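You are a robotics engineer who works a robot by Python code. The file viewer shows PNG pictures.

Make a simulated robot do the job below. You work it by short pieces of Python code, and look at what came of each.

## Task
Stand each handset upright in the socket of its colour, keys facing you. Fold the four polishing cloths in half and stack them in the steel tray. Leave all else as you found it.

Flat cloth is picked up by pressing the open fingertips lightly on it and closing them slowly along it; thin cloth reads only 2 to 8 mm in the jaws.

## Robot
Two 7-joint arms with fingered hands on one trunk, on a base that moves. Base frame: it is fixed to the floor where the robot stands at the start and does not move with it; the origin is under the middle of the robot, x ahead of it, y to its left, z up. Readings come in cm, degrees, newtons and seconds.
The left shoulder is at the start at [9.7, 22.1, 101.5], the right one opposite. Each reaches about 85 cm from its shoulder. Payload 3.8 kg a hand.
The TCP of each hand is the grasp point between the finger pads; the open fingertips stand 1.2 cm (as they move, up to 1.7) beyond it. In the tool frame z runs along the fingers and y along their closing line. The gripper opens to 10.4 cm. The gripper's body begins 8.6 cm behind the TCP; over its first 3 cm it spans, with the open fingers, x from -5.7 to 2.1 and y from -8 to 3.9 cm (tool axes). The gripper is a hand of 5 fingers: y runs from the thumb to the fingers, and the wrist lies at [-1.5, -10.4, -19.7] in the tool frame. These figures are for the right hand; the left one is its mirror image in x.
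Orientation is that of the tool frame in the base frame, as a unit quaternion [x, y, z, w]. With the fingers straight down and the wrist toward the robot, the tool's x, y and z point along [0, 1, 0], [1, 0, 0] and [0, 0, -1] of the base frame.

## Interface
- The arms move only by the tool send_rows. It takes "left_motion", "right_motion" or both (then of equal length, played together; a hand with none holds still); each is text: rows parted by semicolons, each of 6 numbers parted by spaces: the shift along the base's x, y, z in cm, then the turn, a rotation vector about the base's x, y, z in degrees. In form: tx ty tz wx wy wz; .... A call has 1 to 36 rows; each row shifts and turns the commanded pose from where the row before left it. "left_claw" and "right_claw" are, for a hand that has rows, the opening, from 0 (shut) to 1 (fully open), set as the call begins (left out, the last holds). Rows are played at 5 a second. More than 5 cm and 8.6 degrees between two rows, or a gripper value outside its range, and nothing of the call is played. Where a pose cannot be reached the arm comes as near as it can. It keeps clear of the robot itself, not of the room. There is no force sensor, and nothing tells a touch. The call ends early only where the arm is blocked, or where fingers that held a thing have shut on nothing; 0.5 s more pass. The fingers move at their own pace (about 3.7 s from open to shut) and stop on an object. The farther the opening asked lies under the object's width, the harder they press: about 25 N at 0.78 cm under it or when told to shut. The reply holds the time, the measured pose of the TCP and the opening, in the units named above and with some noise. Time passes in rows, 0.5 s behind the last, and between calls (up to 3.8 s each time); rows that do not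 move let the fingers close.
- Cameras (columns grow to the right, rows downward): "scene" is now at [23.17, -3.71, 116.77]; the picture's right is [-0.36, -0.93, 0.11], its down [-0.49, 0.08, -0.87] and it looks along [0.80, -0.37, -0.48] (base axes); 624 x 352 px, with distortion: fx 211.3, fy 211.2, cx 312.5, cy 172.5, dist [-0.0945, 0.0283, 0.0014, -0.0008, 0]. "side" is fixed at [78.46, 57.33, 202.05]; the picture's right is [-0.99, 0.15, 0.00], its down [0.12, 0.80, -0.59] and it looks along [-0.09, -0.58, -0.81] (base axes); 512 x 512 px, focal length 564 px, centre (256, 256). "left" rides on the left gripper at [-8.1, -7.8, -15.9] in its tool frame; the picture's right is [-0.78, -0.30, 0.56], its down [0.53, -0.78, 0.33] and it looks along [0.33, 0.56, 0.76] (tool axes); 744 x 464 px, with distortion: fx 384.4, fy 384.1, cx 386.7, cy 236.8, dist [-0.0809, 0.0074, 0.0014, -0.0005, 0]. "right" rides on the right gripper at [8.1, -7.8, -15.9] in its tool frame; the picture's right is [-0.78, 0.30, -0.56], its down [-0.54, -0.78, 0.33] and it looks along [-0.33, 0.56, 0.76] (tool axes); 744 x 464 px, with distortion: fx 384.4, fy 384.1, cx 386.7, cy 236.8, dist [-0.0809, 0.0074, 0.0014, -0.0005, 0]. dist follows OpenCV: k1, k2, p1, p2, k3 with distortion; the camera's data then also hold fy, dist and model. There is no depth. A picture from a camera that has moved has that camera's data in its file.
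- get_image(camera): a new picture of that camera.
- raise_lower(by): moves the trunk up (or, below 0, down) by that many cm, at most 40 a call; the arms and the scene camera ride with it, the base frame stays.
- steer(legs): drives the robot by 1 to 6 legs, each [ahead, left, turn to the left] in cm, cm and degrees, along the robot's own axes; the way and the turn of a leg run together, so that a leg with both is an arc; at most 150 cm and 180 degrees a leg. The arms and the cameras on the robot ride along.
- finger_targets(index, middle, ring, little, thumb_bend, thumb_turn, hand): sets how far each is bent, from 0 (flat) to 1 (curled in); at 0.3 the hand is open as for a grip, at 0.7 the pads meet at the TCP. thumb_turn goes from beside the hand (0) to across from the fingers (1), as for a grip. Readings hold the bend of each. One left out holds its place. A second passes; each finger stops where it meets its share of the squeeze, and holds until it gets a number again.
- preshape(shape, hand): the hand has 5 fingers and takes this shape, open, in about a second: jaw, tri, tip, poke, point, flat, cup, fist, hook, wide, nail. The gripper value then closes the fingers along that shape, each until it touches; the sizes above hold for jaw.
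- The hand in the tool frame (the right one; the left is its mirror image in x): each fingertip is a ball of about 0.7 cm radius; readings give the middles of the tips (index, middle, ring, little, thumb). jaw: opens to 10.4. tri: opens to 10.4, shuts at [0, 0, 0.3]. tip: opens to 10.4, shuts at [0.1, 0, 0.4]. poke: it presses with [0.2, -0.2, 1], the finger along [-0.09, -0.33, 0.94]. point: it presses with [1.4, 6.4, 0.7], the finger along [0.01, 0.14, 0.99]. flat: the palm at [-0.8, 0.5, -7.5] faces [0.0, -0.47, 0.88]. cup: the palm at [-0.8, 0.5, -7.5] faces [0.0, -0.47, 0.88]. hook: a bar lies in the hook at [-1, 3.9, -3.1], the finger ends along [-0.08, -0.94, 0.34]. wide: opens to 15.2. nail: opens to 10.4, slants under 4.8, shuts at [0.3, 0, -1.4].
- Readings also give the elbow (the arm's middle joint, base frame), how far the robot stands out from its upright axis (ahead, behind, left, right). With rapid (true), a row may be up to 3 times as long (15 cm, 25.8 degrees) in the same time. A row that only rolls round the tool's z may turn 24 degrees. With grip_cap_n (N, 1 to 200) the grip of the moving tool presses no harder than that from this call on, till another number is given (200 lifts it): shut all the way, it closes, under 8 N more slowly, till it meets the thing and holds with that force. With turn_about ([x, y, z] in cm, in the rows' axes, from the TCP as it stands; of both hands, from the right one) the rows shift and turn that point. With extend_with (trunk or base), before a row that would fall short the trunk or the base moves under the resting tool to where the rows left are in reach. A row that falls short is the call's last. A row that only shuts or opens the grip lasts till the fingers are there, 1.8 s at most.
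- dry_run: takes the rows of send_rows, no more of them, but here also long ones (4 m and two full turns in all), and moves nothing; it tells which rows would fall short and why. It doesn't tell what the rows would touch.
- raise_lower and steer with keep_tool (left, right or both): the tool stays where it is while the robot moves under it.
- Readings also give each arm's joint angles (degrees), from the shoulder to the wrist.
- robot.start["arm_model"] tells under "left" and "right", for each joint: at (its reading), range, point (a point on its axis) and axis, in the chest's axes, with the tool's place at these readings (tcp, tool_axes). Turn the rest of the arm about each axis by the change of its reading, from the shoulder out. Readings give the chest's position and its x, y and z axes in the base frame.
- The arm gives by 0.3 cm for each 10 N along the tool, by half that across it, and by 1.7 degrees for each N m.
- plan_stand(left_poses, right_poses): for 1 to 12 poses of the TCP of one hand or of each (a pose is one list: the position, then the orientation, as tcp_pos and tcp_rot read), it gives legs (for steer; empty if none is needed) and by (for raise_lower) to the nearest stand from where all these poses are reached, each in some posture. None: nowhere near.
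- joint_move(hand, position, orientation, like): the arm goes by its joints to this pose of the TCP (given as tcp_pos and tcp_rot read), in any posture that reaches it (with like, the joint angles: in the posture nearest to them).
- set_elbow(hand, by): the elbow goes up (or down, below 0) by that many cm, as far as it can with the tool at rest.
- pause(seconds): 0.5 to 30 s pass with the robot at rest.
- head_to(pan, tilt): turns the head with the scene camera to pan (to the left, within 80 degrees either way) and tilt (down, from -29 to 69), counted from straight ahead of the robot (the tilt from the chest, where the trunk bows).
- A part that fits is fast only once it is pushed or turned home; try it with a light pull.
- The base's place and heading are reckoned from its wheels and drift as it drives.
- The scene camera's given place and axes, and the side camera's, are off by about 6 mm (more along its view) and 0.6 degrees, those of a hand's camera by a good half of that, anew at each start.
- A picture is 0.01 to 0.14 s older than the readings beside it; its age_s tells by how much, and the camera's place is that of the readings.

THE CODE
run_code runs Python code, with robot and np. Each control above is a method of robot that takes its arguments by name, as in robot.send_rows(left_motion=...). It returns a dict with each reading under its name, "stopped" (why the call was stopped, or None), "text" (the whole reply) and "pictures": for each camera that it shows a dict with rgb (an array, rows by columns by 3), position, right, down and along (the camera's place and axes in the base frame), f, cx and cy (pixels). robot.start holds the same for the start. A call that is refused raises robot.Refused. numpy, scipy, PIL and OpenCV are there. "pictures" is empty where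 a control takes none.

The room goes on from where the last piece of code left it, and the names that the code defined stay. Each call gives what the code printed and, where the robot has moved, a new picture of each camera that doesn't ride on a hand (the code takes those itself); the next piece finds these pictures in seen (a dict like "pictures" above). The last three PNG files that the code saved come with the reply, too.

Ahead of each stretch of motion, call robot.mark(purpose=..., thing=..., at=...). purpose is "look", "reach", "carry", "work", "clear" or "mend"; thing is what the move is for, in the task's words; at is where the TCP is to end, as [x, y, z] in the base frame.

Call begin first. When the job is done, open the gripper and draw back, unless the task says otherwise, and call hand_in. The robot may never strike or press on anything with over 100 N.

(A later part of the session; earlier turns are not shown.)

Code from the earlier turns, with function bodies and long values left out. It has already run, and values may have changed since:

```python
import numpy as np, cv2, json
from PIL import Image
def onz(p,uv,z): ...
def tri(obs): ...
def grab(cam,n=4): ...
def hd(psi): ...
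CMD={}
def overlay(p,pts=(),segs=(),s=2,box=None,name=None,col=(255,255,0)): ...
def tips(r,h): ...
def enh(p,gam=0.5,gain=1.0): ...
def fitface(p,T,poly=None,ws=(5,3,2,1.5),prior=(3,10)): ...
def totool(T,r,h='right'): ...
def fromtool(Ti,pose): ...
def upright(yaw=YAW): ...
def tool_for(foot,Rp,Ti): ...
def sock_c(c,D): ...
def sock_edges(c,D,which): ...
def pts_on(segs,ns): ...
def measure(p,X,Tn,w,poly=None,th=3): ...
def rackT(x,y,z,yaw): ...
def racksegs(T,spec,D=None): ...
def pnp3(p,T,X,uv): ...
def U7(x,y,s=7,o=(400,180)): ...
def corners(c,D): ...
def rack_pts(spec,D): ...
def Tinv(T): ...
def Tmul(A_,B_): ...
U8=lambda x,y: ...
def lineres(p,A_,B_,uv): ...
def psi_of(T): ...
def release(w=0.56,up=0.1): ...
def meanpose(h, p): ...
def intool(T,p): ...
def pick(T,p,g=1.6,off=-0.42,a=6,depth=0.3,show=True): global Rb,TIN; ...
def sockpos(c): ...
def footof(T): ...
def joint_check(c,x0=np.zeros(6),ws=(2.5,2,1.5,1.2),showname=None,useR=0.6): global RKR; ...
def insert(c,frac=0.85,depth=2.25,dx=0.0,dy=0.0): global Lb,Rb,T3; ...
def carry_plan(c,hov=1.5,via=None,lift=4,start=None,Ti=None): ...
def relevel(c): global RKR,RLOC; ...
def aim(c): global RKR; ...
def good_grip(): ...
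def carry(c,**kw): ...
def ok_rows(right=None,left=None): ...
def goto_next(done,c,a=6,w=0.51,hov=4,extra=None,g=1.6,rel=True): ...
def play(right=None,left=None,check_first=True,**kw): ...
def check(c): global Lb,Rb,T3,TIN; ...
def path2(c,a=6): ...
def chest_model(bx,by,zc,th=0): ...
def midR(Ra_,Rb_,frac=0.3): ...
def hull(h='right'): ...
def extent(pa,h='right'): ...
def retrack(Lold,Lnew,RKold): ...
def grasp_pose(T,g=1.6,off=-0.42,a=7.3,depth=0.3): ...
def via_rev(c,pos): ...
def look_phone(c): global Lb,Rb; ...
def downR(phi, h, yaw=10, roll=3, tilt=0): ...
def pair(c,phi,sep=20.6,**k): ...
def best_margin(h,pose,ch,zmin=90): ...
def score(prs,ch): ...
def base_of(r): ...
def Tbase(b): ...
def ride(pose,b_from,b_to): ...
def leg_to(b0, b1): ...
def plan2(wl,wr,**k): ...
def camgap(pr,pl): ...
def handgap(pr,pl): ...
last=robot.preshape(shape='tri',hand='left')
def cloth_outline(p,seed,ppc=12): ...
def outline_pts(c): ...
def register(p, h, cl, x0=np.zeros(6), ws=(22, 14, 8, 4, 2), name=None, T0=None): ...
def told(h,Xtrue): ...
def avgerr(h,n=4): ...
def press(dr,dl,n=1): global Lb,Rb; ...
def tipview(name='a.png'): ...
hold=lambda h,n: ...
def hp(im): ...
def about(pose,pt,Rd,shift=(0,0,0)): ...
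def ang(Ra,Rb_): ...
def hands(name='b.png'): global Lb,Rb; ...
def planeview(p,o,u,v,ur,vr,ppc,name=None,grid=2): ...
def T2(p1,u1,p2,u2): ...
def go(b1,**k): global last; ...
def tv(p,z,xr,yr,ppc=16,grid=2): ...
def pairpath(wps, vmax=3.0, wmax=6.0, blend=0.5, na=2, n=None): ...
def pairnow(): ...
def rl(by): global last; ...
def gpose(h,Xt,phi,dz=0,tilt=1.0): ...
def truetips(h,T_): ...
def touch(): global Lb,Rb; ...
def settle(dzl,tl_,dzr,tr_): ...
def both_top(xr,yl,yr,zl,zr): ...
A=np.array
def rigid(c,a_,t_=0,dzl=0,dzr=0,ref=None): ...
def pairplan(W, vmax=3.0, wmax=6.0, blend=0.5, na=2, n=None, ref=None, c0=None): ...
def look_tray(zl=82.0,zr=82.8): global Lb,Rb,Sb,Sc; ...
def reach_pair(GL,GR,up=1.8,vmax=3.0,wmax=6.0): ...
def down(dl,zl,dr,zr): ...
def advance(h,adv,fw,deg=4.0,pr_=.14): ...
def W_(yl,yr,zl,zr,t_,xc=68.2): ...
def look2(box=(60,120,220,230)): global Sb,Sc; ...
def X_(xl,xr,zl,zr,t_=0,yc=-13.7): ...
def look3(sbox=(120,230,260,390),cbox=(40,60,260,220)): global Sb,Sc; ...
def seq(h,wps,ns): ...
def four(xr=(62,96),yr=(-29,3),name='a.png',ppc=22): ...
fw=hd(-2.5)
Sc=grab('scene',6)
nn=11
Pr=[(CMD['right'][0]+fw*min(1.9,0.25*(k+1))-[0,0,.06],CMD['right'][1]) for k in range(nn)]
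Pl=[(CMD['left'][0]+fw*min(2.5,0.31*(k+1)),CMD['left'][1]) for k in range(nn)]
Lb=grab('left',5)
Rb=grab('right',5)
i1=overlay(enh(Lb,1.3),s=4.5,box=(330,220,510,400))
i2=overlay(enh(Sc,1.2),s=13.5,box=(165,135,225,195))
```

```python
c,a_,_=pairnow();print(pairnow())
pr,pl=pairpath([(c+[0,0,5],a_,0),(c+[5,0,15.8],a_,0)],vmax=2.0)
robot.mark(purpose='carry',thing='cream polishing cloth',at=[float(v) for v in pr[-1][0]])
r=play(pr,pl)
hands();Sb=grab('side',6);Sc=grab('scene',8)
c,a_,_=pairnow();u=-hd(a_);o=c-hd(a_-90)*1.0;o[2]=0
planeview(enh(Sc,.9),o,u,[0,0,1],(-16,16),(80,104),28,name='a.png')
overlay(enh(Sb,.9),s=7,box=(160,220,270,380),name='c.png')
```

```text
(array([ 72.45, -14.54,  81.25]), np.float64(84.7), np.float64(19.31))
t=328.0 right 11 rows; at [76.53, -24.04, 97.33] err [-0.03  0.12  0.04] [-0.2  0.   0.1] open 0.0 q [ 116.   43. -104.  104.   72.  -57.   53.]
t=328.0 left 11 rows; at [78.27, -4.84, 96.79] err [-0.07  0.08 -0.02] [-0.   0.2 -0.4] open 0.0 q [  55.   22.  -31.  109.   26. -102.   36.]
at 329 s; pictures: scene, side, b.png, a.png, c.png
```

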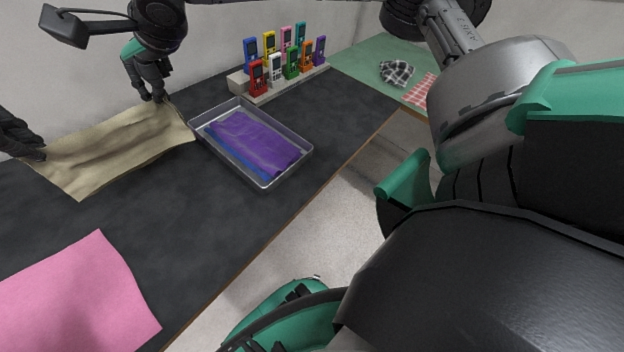

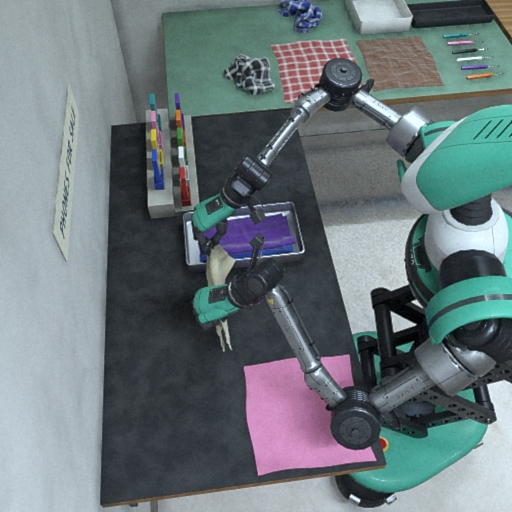

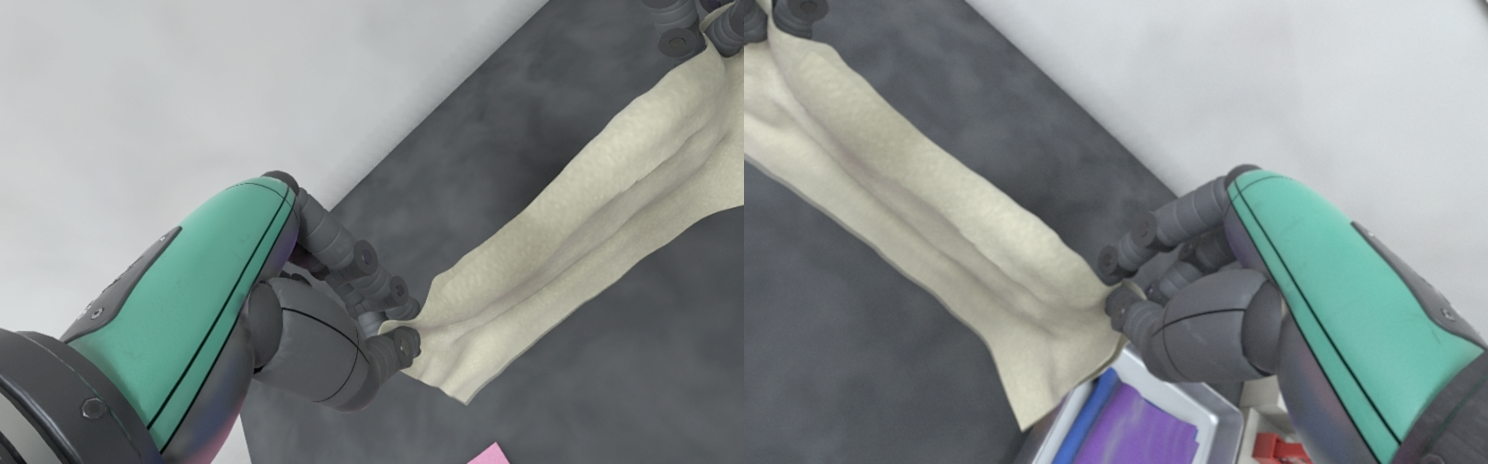

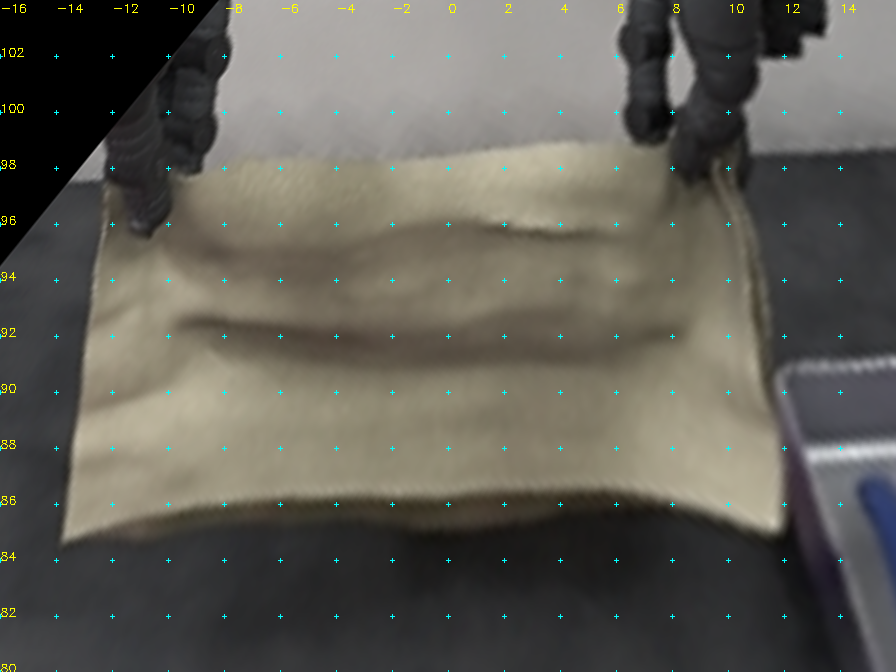

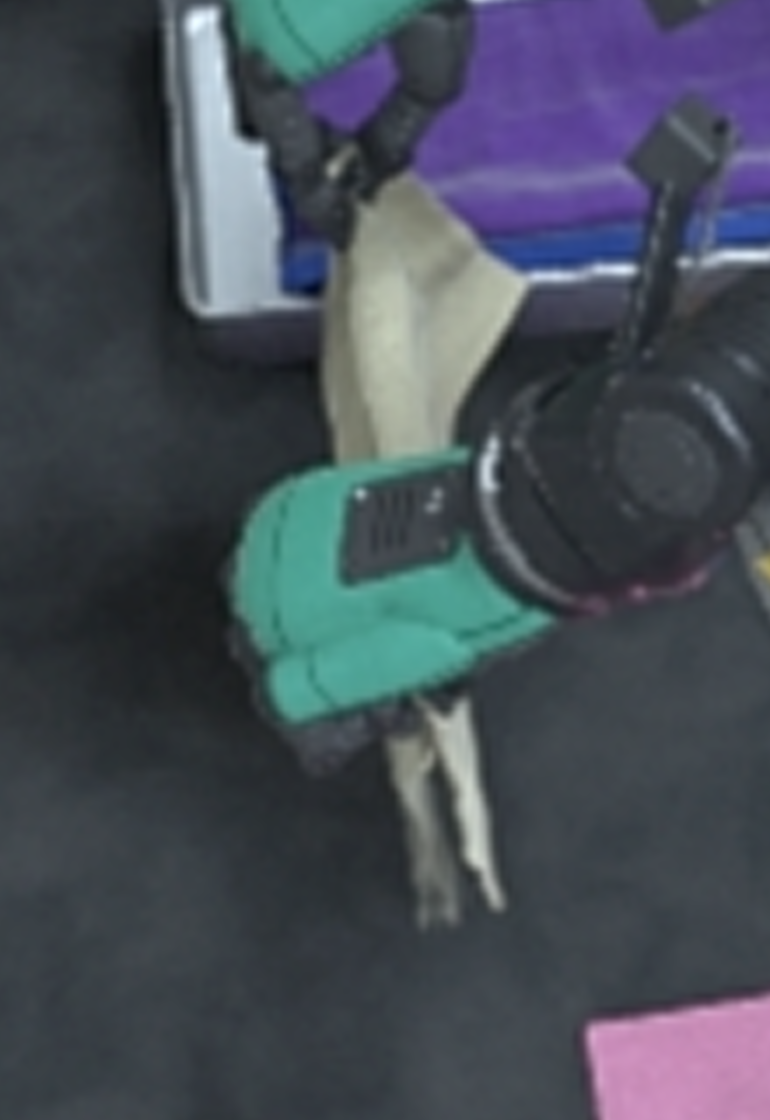

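```python
hands('b.png')
Sd=grab('side',2);Sc=grab('scene',2)
Image.fromarray(enh(Sd,.8)['rgb'].astype(np.uint8)).resize((1024,1024),Image.LANCZOS).save('a.png')
Image.fromarray(enh(Sc,.8)['rgb'].astype(np.uint8)).resize((1248,704),Image.LANCZOS).save('c.png')
```

```text
at 329 s; pictures: b.png, a.png, c.png
```

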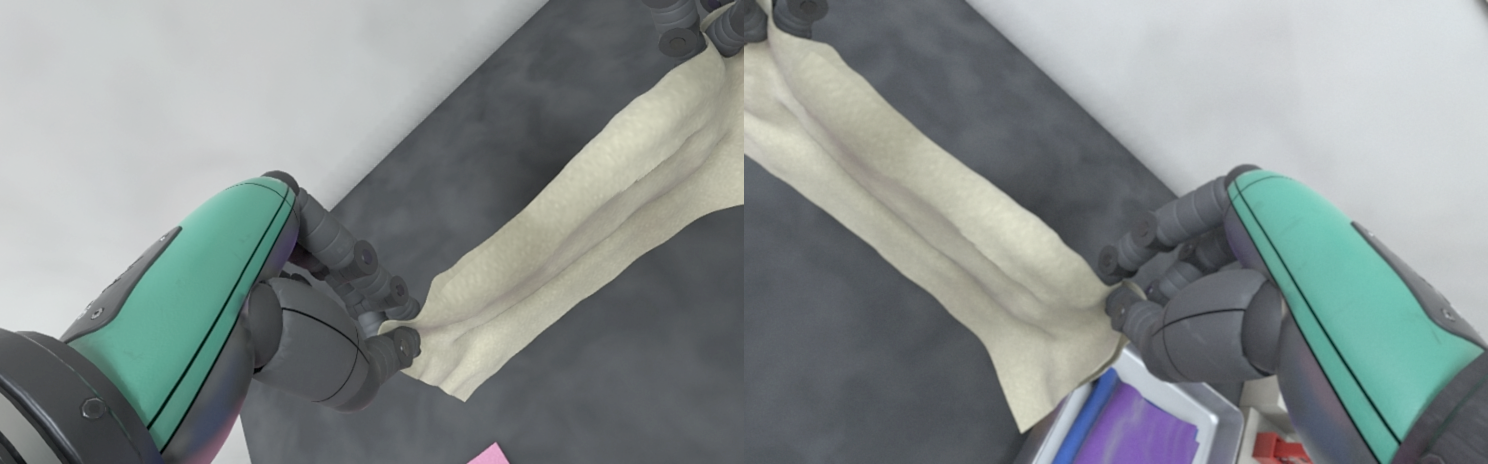

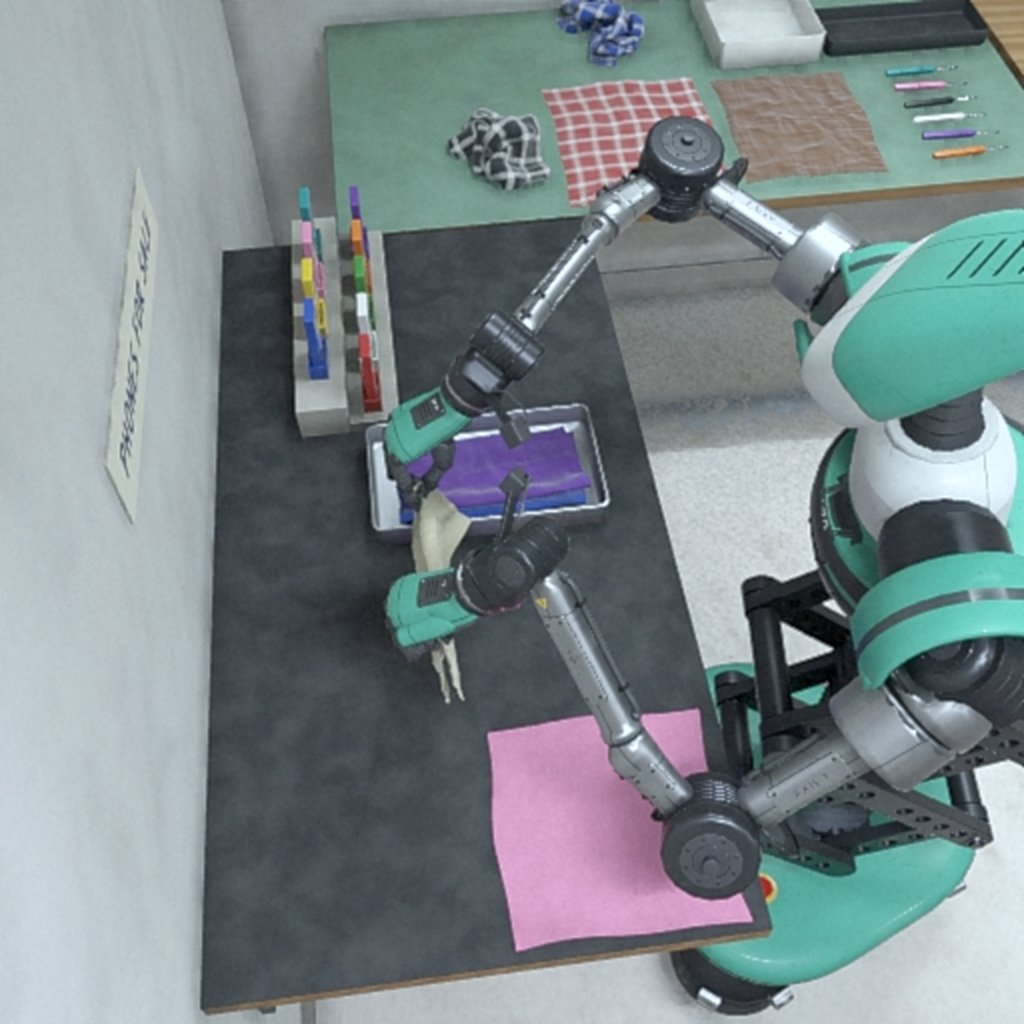

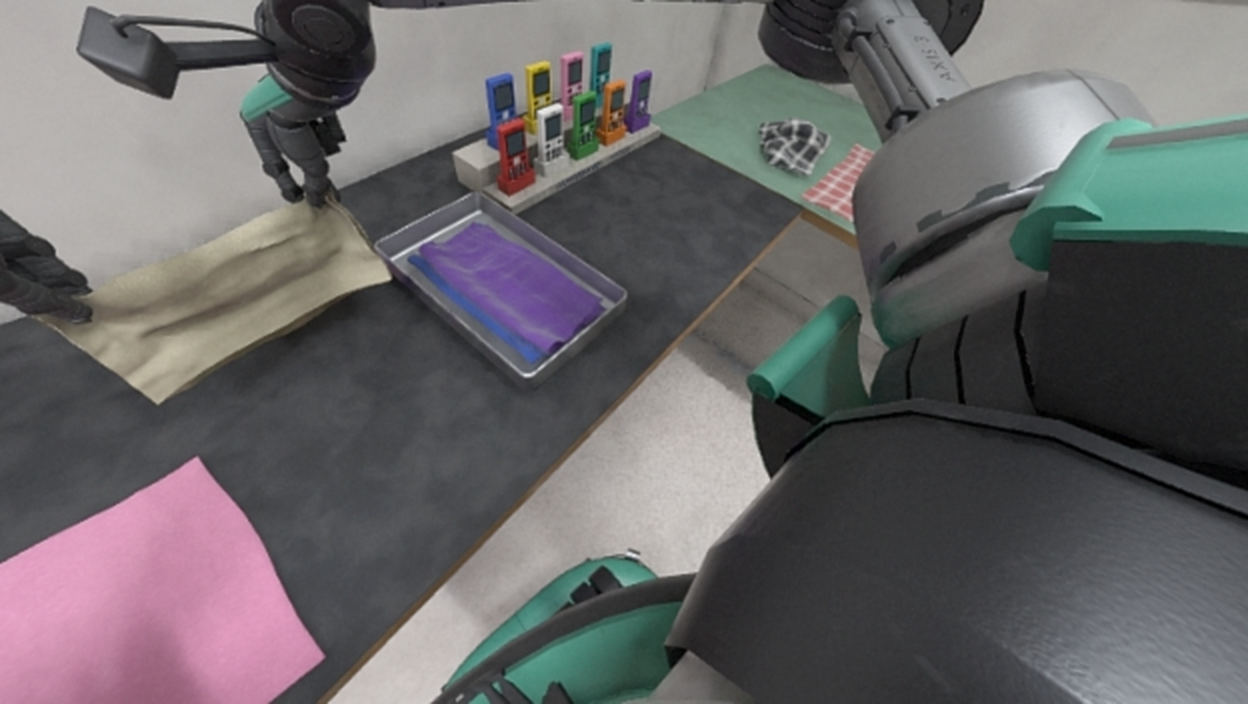

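```python
REF=(CMD['left'],CMD['right']);c,hdg,SEP=pairnow();dz0=(CMD['left'][0][2]-CMD['right'][0][2])/2
print(c,hdg,SEP,dz0)
for h in('left','right'):
    Rm=CMD[h][1];print(h,'tool z',Rm[:,2].round(3),'y',Rm[:,1].round(3))
def pr_(w): 
    r_,l_=rigid(w[:3],*w[3:],ref=REF);return {'left':l_,'right':r_}
for b in[(23,-4,-43),(23,-2,-41),(22,-3,-42),(21,-3,-42),(24,-5,-45)]:
    ch=chest_model(b[0],b[1],113.7,b[2])
    print(b,[score([pr_(w)],ch) for w in(W_(-44,-46,97,97.8,15),W_(-44,-47,93,93.8,24),W_(-44,-44,92,92.8,15),W_(-34.5,-34,85.5,86.3,20),W_(-31,-30,93,94,20))])
```

```text
[ 77.45 -14.54  97.05] 84.7 19.31 -0.23999999999999488
left tool z [ 0.02 -0.03 -1.  ] y [ 0.98 -0.21  0.02]
right tool z [ 0.03  0.02 -1.  ] y [0.99 0.12 0.04]
(23, -4, -43) [[61, 24], [60, 21], [59, 20], [56, 10], [48, 9]]
(23, -2, -41) [[54, 25], [58, 22], [48, 21], [62, 14], [53, 14]]
(22, -3, -42) [[57, 25], [61, 22], [51, 21], [61, 11], [53, 10]]
(21, -3, -42) [[56, 25], [60, 22], [45, 21], [64, 11], [55, 9]]
(24, -5, -45) [[60, 23], [54, 20], [65, 21], [50, 10], [43, 7]]
at 329 s; pictures: none, as the robot has not moved
```

```python
B1=(23,-2,-41);b0=base_of(last)
w=W_(-43,-44,97.4,98.2,12)
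cc=ride((A(w[:3]),np.eye(3)),B1,b0)[0];hd0=w[3]+b0[2]-B1[2]
print(cc,hd0)
pr,pl=pairplan([(cc[0],cc[1],cc[2],hd0,w[4],w[5],w[6])],c0=(*c,hdg,0,0,0),ref=REF,vmax=2.2,wmax=4.5)
print(len(pr),camgap(pr,pl),pr[-1][0],pl[-1][0])
if ok_rows(pr,pl):
    robot.mark(purpose='carry',thing='cream polishing cloth',at=[round(v,1) for v in rigid(w[:3],*w[3:],ref=REF)[0][0]])
    play(pr,pl)
    go(B1)
    print(pairnow())
    look_tray()
    overlay(enh(Sc,.9),s=5,box=(120,40,400,240),name='c.png')
```

```text
[ 81.64 -17.68  97.8 ] 34.26450761768146
14 6.66625170947671 [ 73.63 -23.07  98.19] [ 89.65 -12.28  97.41]
t=332.4 right 14 rows; at [73.53, -22.93, 98.22] err [-0.1   0.14  0.03] [-0.3  0.  -0. ] open 0.0 q [ 119.   24. -107.  107.   59.  -99.  113.]
t=332.4 left 14 rows; at [89.62, -12.24, 97.34] err [-0.03  0.04 -0.07] [-0.1 -0.   0.3] open 0.0 q [ 70.  13. -28.  66.  59. -73. -28.]
t 334.3 base [ 23.34  -2.16 -40.6 ] stopped None L [78.16, -42.67, 97.38] R [58.93, -43.61, 98.26] open 0.0 0.0
(array([ 68.54, -43.14,  97.82]), np.float64(2.8), np.float64(19.25))
at 335 s; pictures: scene, side, b.png, a.png, c.png
```

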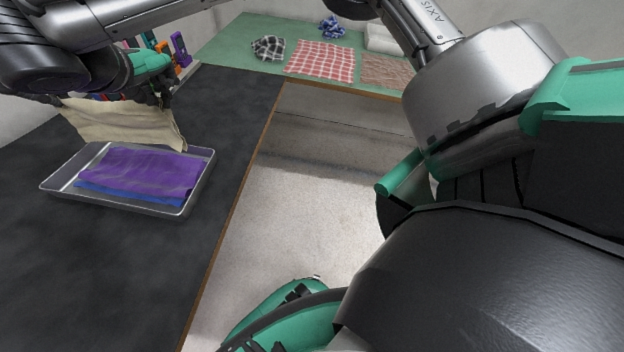

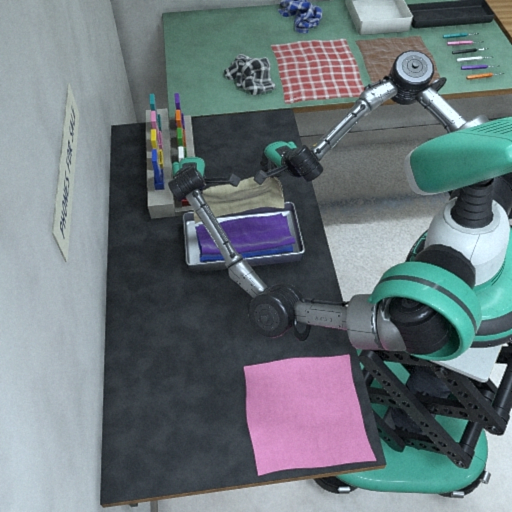

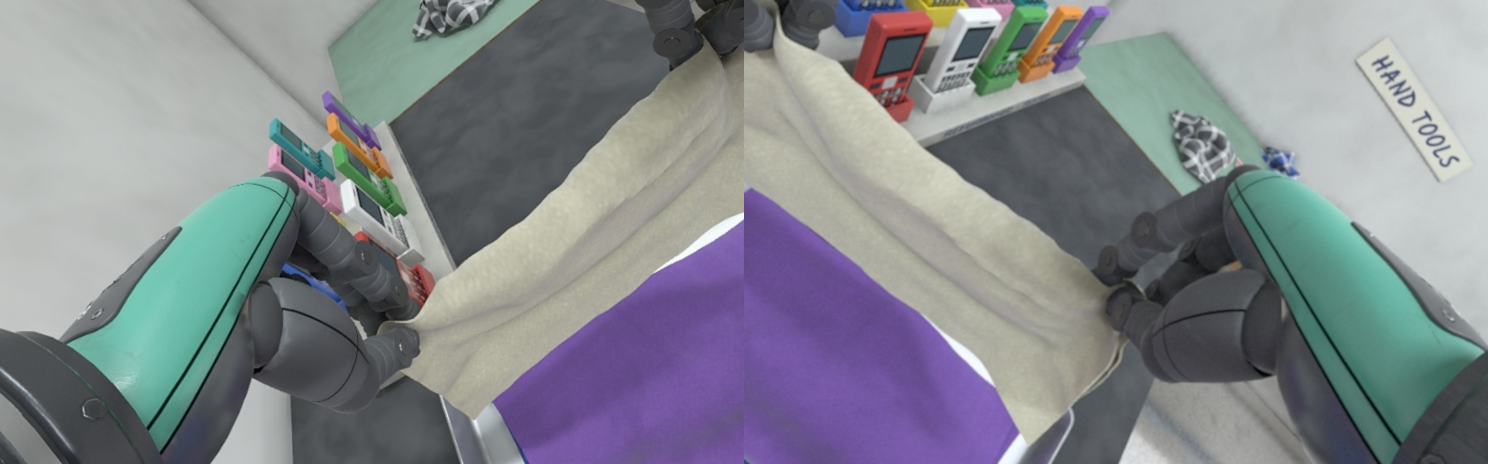

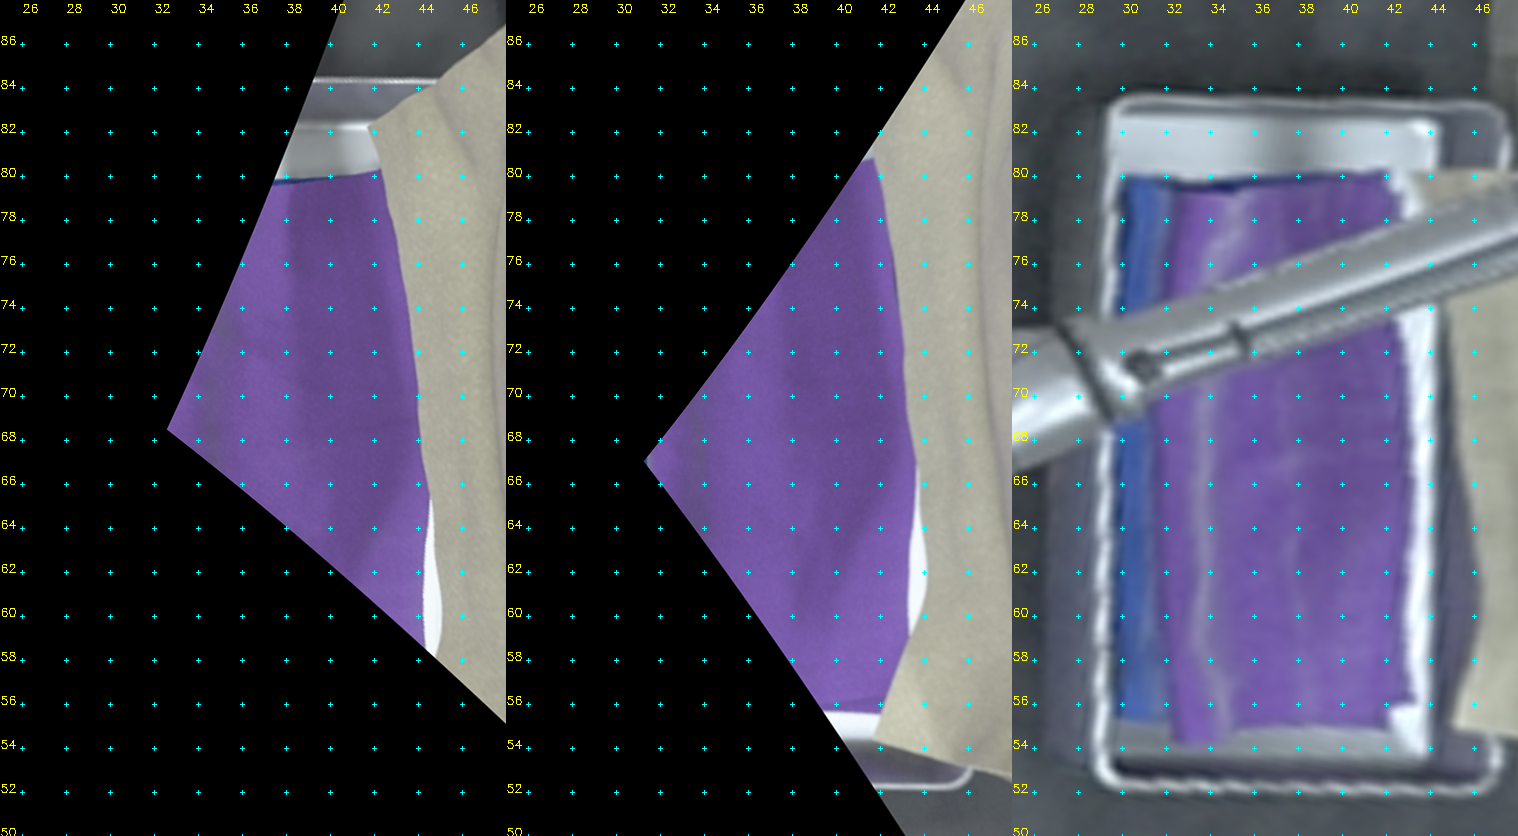

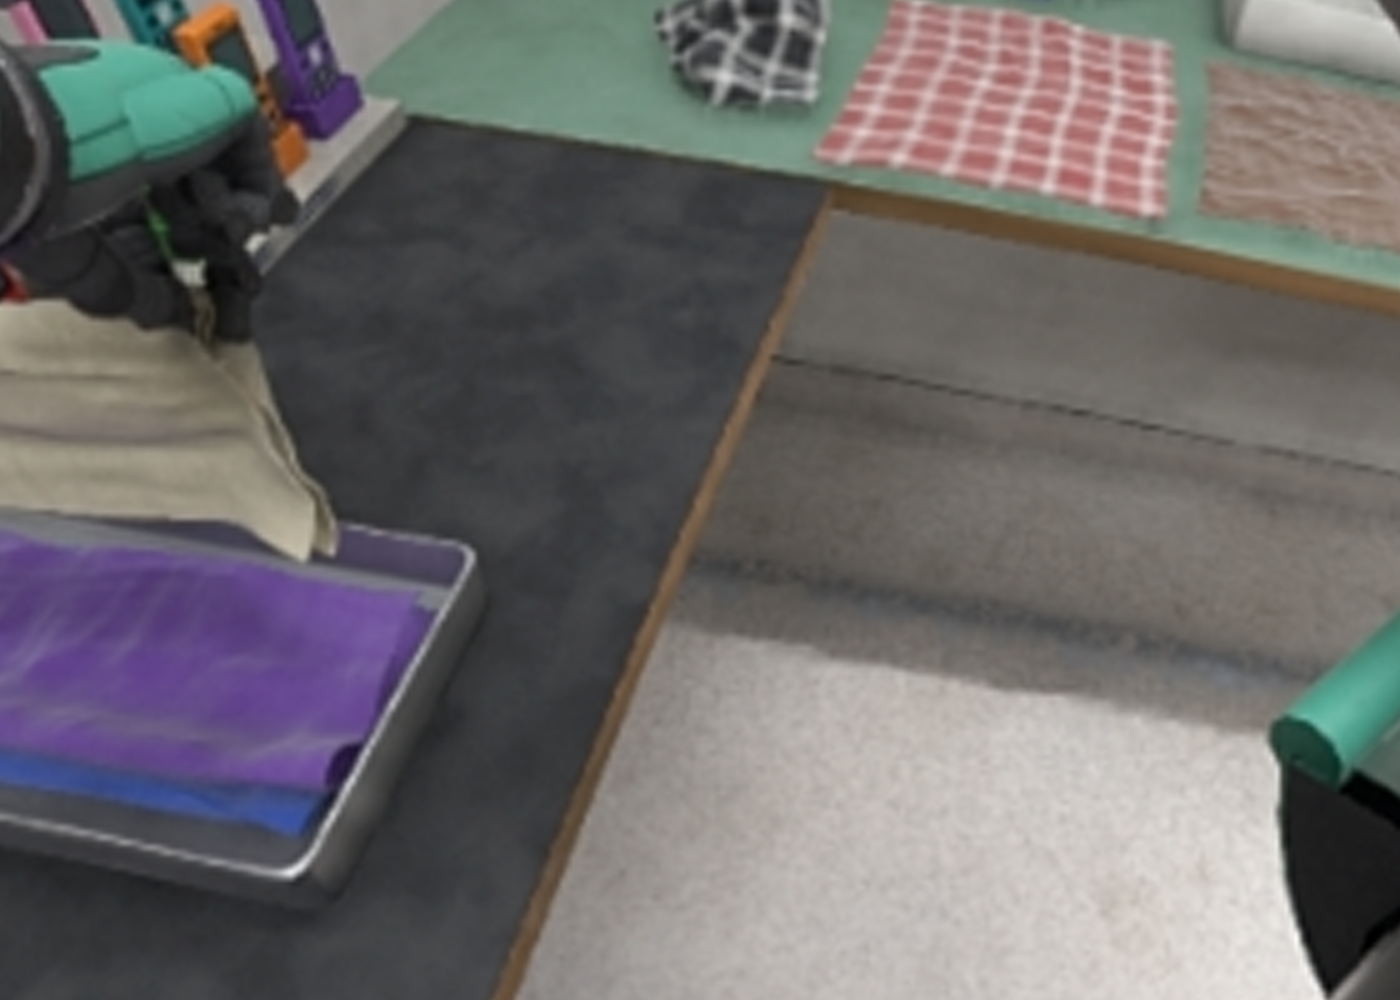

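```python
i1=overlay(enh(Lb,.7),s=3,box=(380,280,560,464));i2=overlay(enh(Rb,.7),s=3,box=(230,280,410,464))
Image.fromarray(np.hstack([i1,i2])).save('b.png')
overlay(enh(Sc,.9),s=8,box=(40,80,220,200),name='c.png');overlay(enh(Sb,.9),s=8,box=(170,160,310,270),name='a.png')
```

```text
at 335 s; pictures: b.png, c.png, a.png
```

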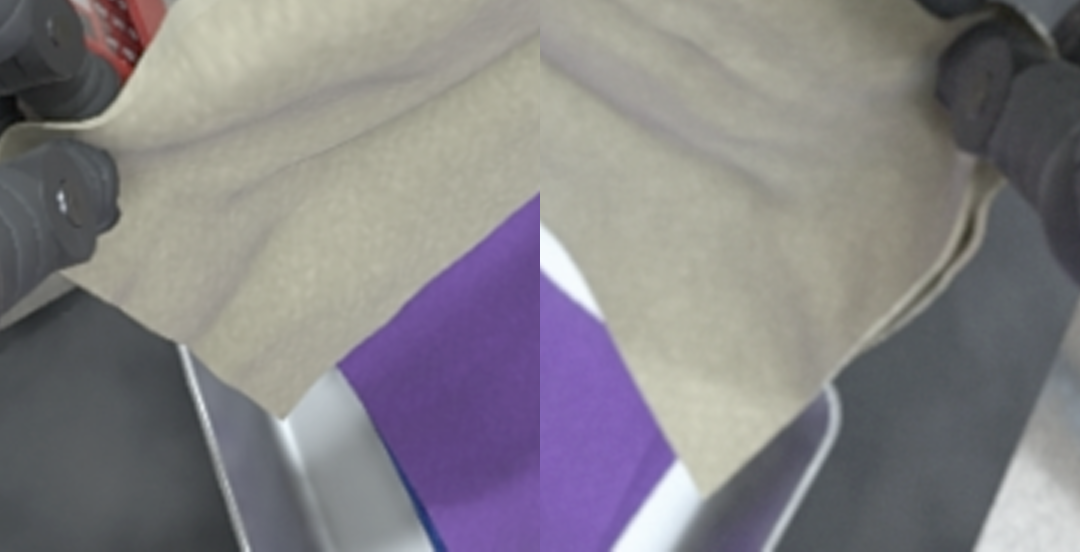

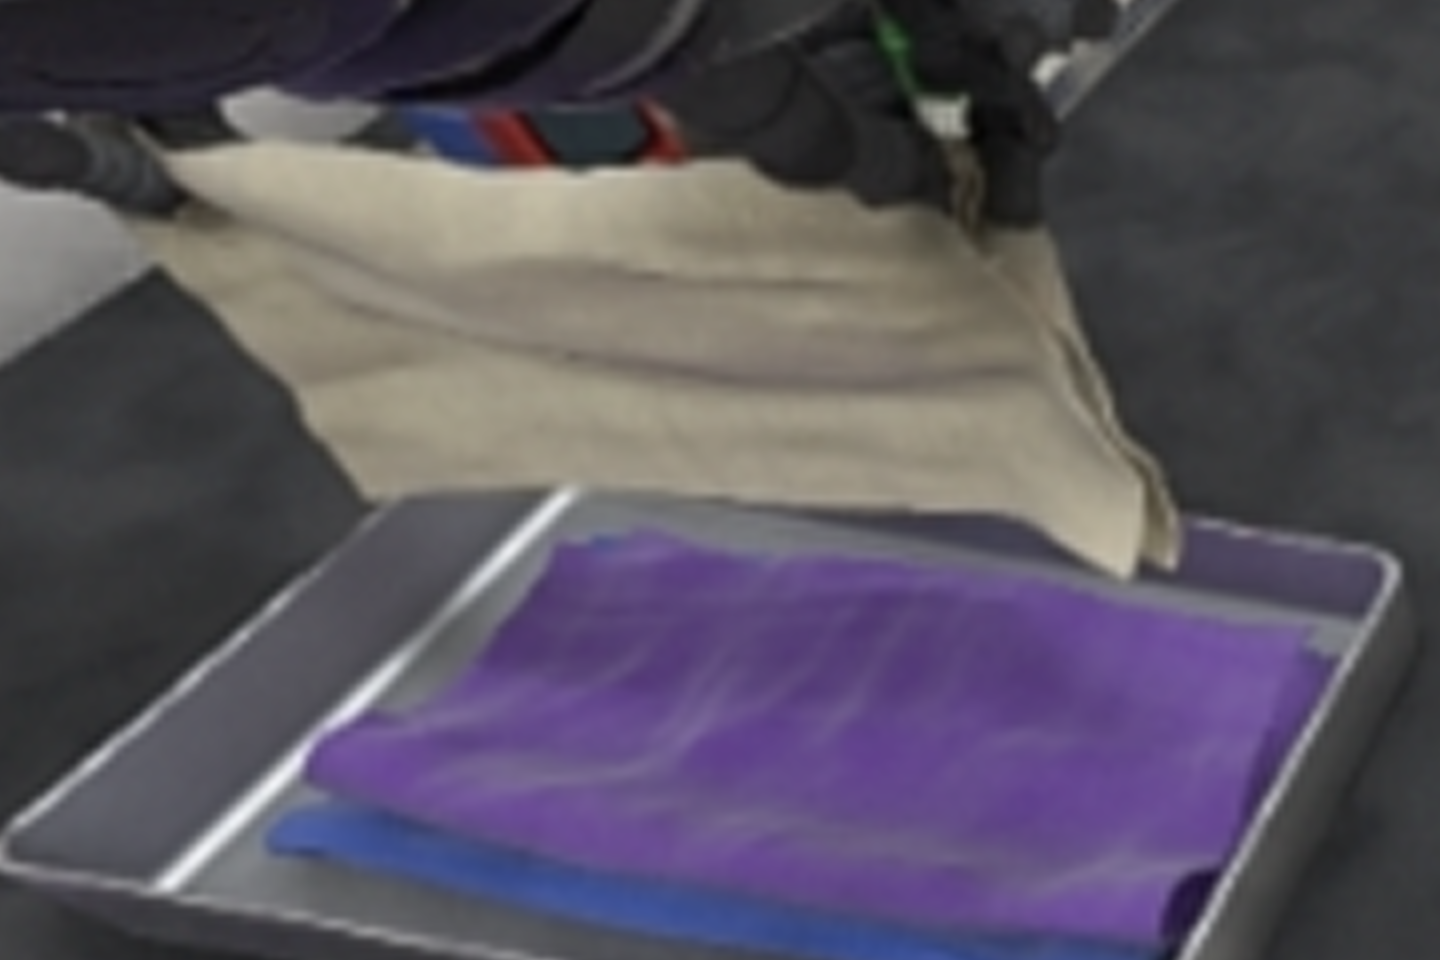

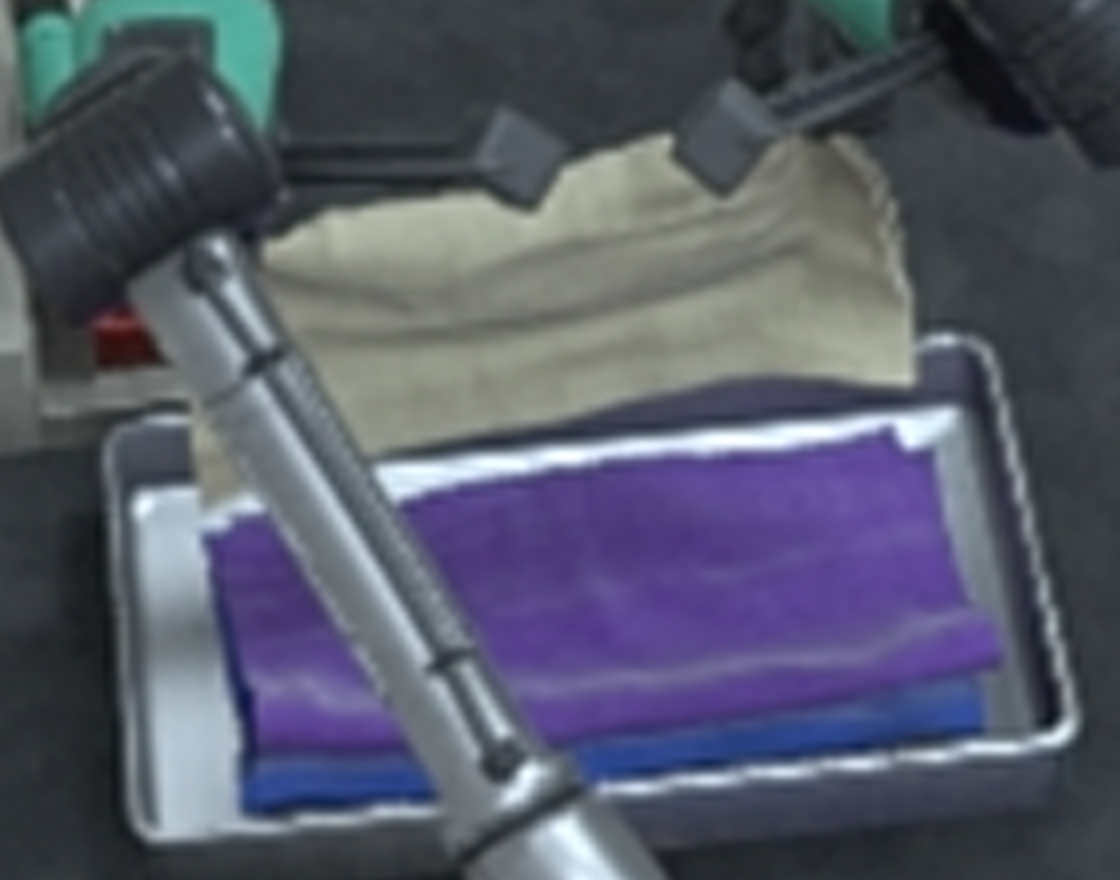

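```python
Lc=(380+285/3,280+417/3);Rc_=(230+(703-540)/3,280+497/3)
sl=(40+365/8,80+499/8);sr=(40+1128/8,80+580/8);sr2=(40+1173/8,80+570/8)
dl=(170+203/8,160+510/8);dr=(170+913/8,160+385/8)
print('L',tri([(Lb,Lc),(Sc,sl)]),tri([(Sb,dl),(Sc,sl)]))
print('R',tri([(Rb,Rc_),(Sc,sr)]),tri([(Sb,dr),(Sc,sr)]))
# purple reference corners for frame offsets
print('pur R',tri([(Sb,(170+893/8,160+430/8)),(Sc,(40+1308/8,80+628/8))]))
print('pur L',tri([(Sb,(170+205/8,160+538/8)),(Sc,(40+655/8,80+532/8))]))
for z in(86,87,88): print(z,[onz(Sb,(170+u/8,160+v/8),z).round(1) for u,v in((380,460),(560,420),(760,376))],[onz(Sc,(40+u/8,80+v/8),z).round(1) for u,v in((560,487),(760,500),(1000,512))])
print(tips(last,'left')[[0,1,4]].round(1),tips(last,'right')[[0,1,4]].round(1))
```

```text
L (array([ 79.93, -39.22,  87.74]), [array([1.1, 5.3]), array([ 1.1, -1.1])]) (array([ 80.02, -38.74,  87.46]), [array([-0.2, -1. ]), array([0. , 1.2])])
R (array([ 56.6 , -39.21,  89.45]), [array([ 2.5, -2. ]), array([-0.4,  0.7])]) (array([ 56.36, -38.94,  89.51]), [array([-0.3, -1.3]), array([-0. ,  1.7])])
pur R (array([ 55.94, -43.58,  81.86]), [array([-0.4, -1.4]), array([-0. ,  1.7])])
pur L (array([ 80.19, -44.11,  79.86]), [array([-0.4, -1.8]), array([-0. ,  1.9])])
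86 [array([ 74. , -40.9,  86. ]), array([ 67.7, -41.7,  86. ]), array([ 60.7, -42.6,  86. ])] [array([ 77.4, -41.6,  86. ]), array([ 71.4, -42.4,  86. ]), array([ 64.3, -43.4,  86. ])]
87 [array([ 74., -40.,  87.]), array([ 67.8, -40.9,  87. ]), array([ 60.9, -41.8,  87. ])] [array([ 76.1, -40.9,  87. ]), array([ 70.3, -41.7,  87. ]), array([ 63.4, -42.7,  87. ])]
88 [array([ 74. , -39.2,  88. ]), array([ 67.9, -40. ,  88. ]), array([ 61.1, -40.9,  88. ])] [array([ 74.9, -40.2,  88. ]), array([ 69.2, -41. ,  88. ]), array([ 62.5, -42. ,  88. ])]
[[ 77.6 -42.2  97.1]
 [ 79.2 -42.   97.2]
 [ 78.2 -41.1  96.8]] [[ 60.7 -44.1  98. ]
 [ 57.8 -43.6  98.4]
 [ 59.4 -43.8  98.5]]
at 335 s; pictures: none, as the robot has not moved
```

```python
REF=(CMD['left'],CMD['right']);c,hdg,SEP=pairnow();dz0=(CMD['left'][0][2]-CMD['right'][0][2])/2
WA,WB,WC,WD=W_(-33.2,-33.7,96.0,96.6,0),W_(-33.7,-34.2,93.5,93.9,-2),W_(-37.0,-36.6,90.1,90.7,-5),W_(-42.3,-40.7,84.6,85.3,-7)
pr,pl=pairplan([W_(-36,-36.6,97.4,98.1,0),WA,WB,WC],c0=(*c,hdg,0,0,0),ref=REF,vmax=1.3,wmax=4,blend=.5)
print(len(pr),camgap(pr,pl));print(A([q[0] for q in pl]).round(1))
ch=chest_model(*base_of(last)[:2],113.7,base_of(last)[2])
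print([score([pr_(w)],ch) for w in(WA,WB,WC,WD)])
if ok_rows(pr,pl):
    robot.mark(purpose='carry',thing='cream polishing cloth',at=[58.6,-40.7,85.3])
    play(pr,pl);look_tray(82.8,83.6);overlay(enh(Sc,.9),s=8,box=(20,110,220,230),name='c.png')
```

```text
16 6.624788873823492
[[ 78.1 -42.3  97.4]
 [ 78.1 -41.5  97.4]
 [ 78.  -40.3  97.4]
 [ 78.  -39.1  97.4]
 [ 77.9 -37.8  97.4]
 [ 77.9 -36.6  97.4]
 [ 77.8 -35.5  97.1]
 [ 77.8 -34.4  96.6]
 [ 77.8 -33.5  96. ]
 [ 77.8 -33.4  95. ]
 [ 77.8 -33.7  93.9]
 [ 77.8 -34.3  92.9]
 [ 77.8 -35.2  91.9]
 [ 77.8 -36.1  91. ]
 [ 77.8 -36.7  90.4]
 [ 77.8 -37.   90.1]]
[[55, 25], [57, 24], [60, 22], [31, 24]]
t=338.7 right 16 rows; at [58.71, -36.54, 90.72] err [0.14 0.1  0.02] [ 0.1 -0.3  0.2] open 0.0 q [ 116.   13. -113.  106.   66.  -96.  130.]
t=338.7 left 16 rows; at [77.93, -36.88, 90.13] err [0.1  0.08 0.03] [-0.2  0.   0. ] open 0.0 q [ 60.  19. -27.  74.  62. -76. -34.]
at 339 s; pictures: scene, side, b.png, a.png, c.png
```

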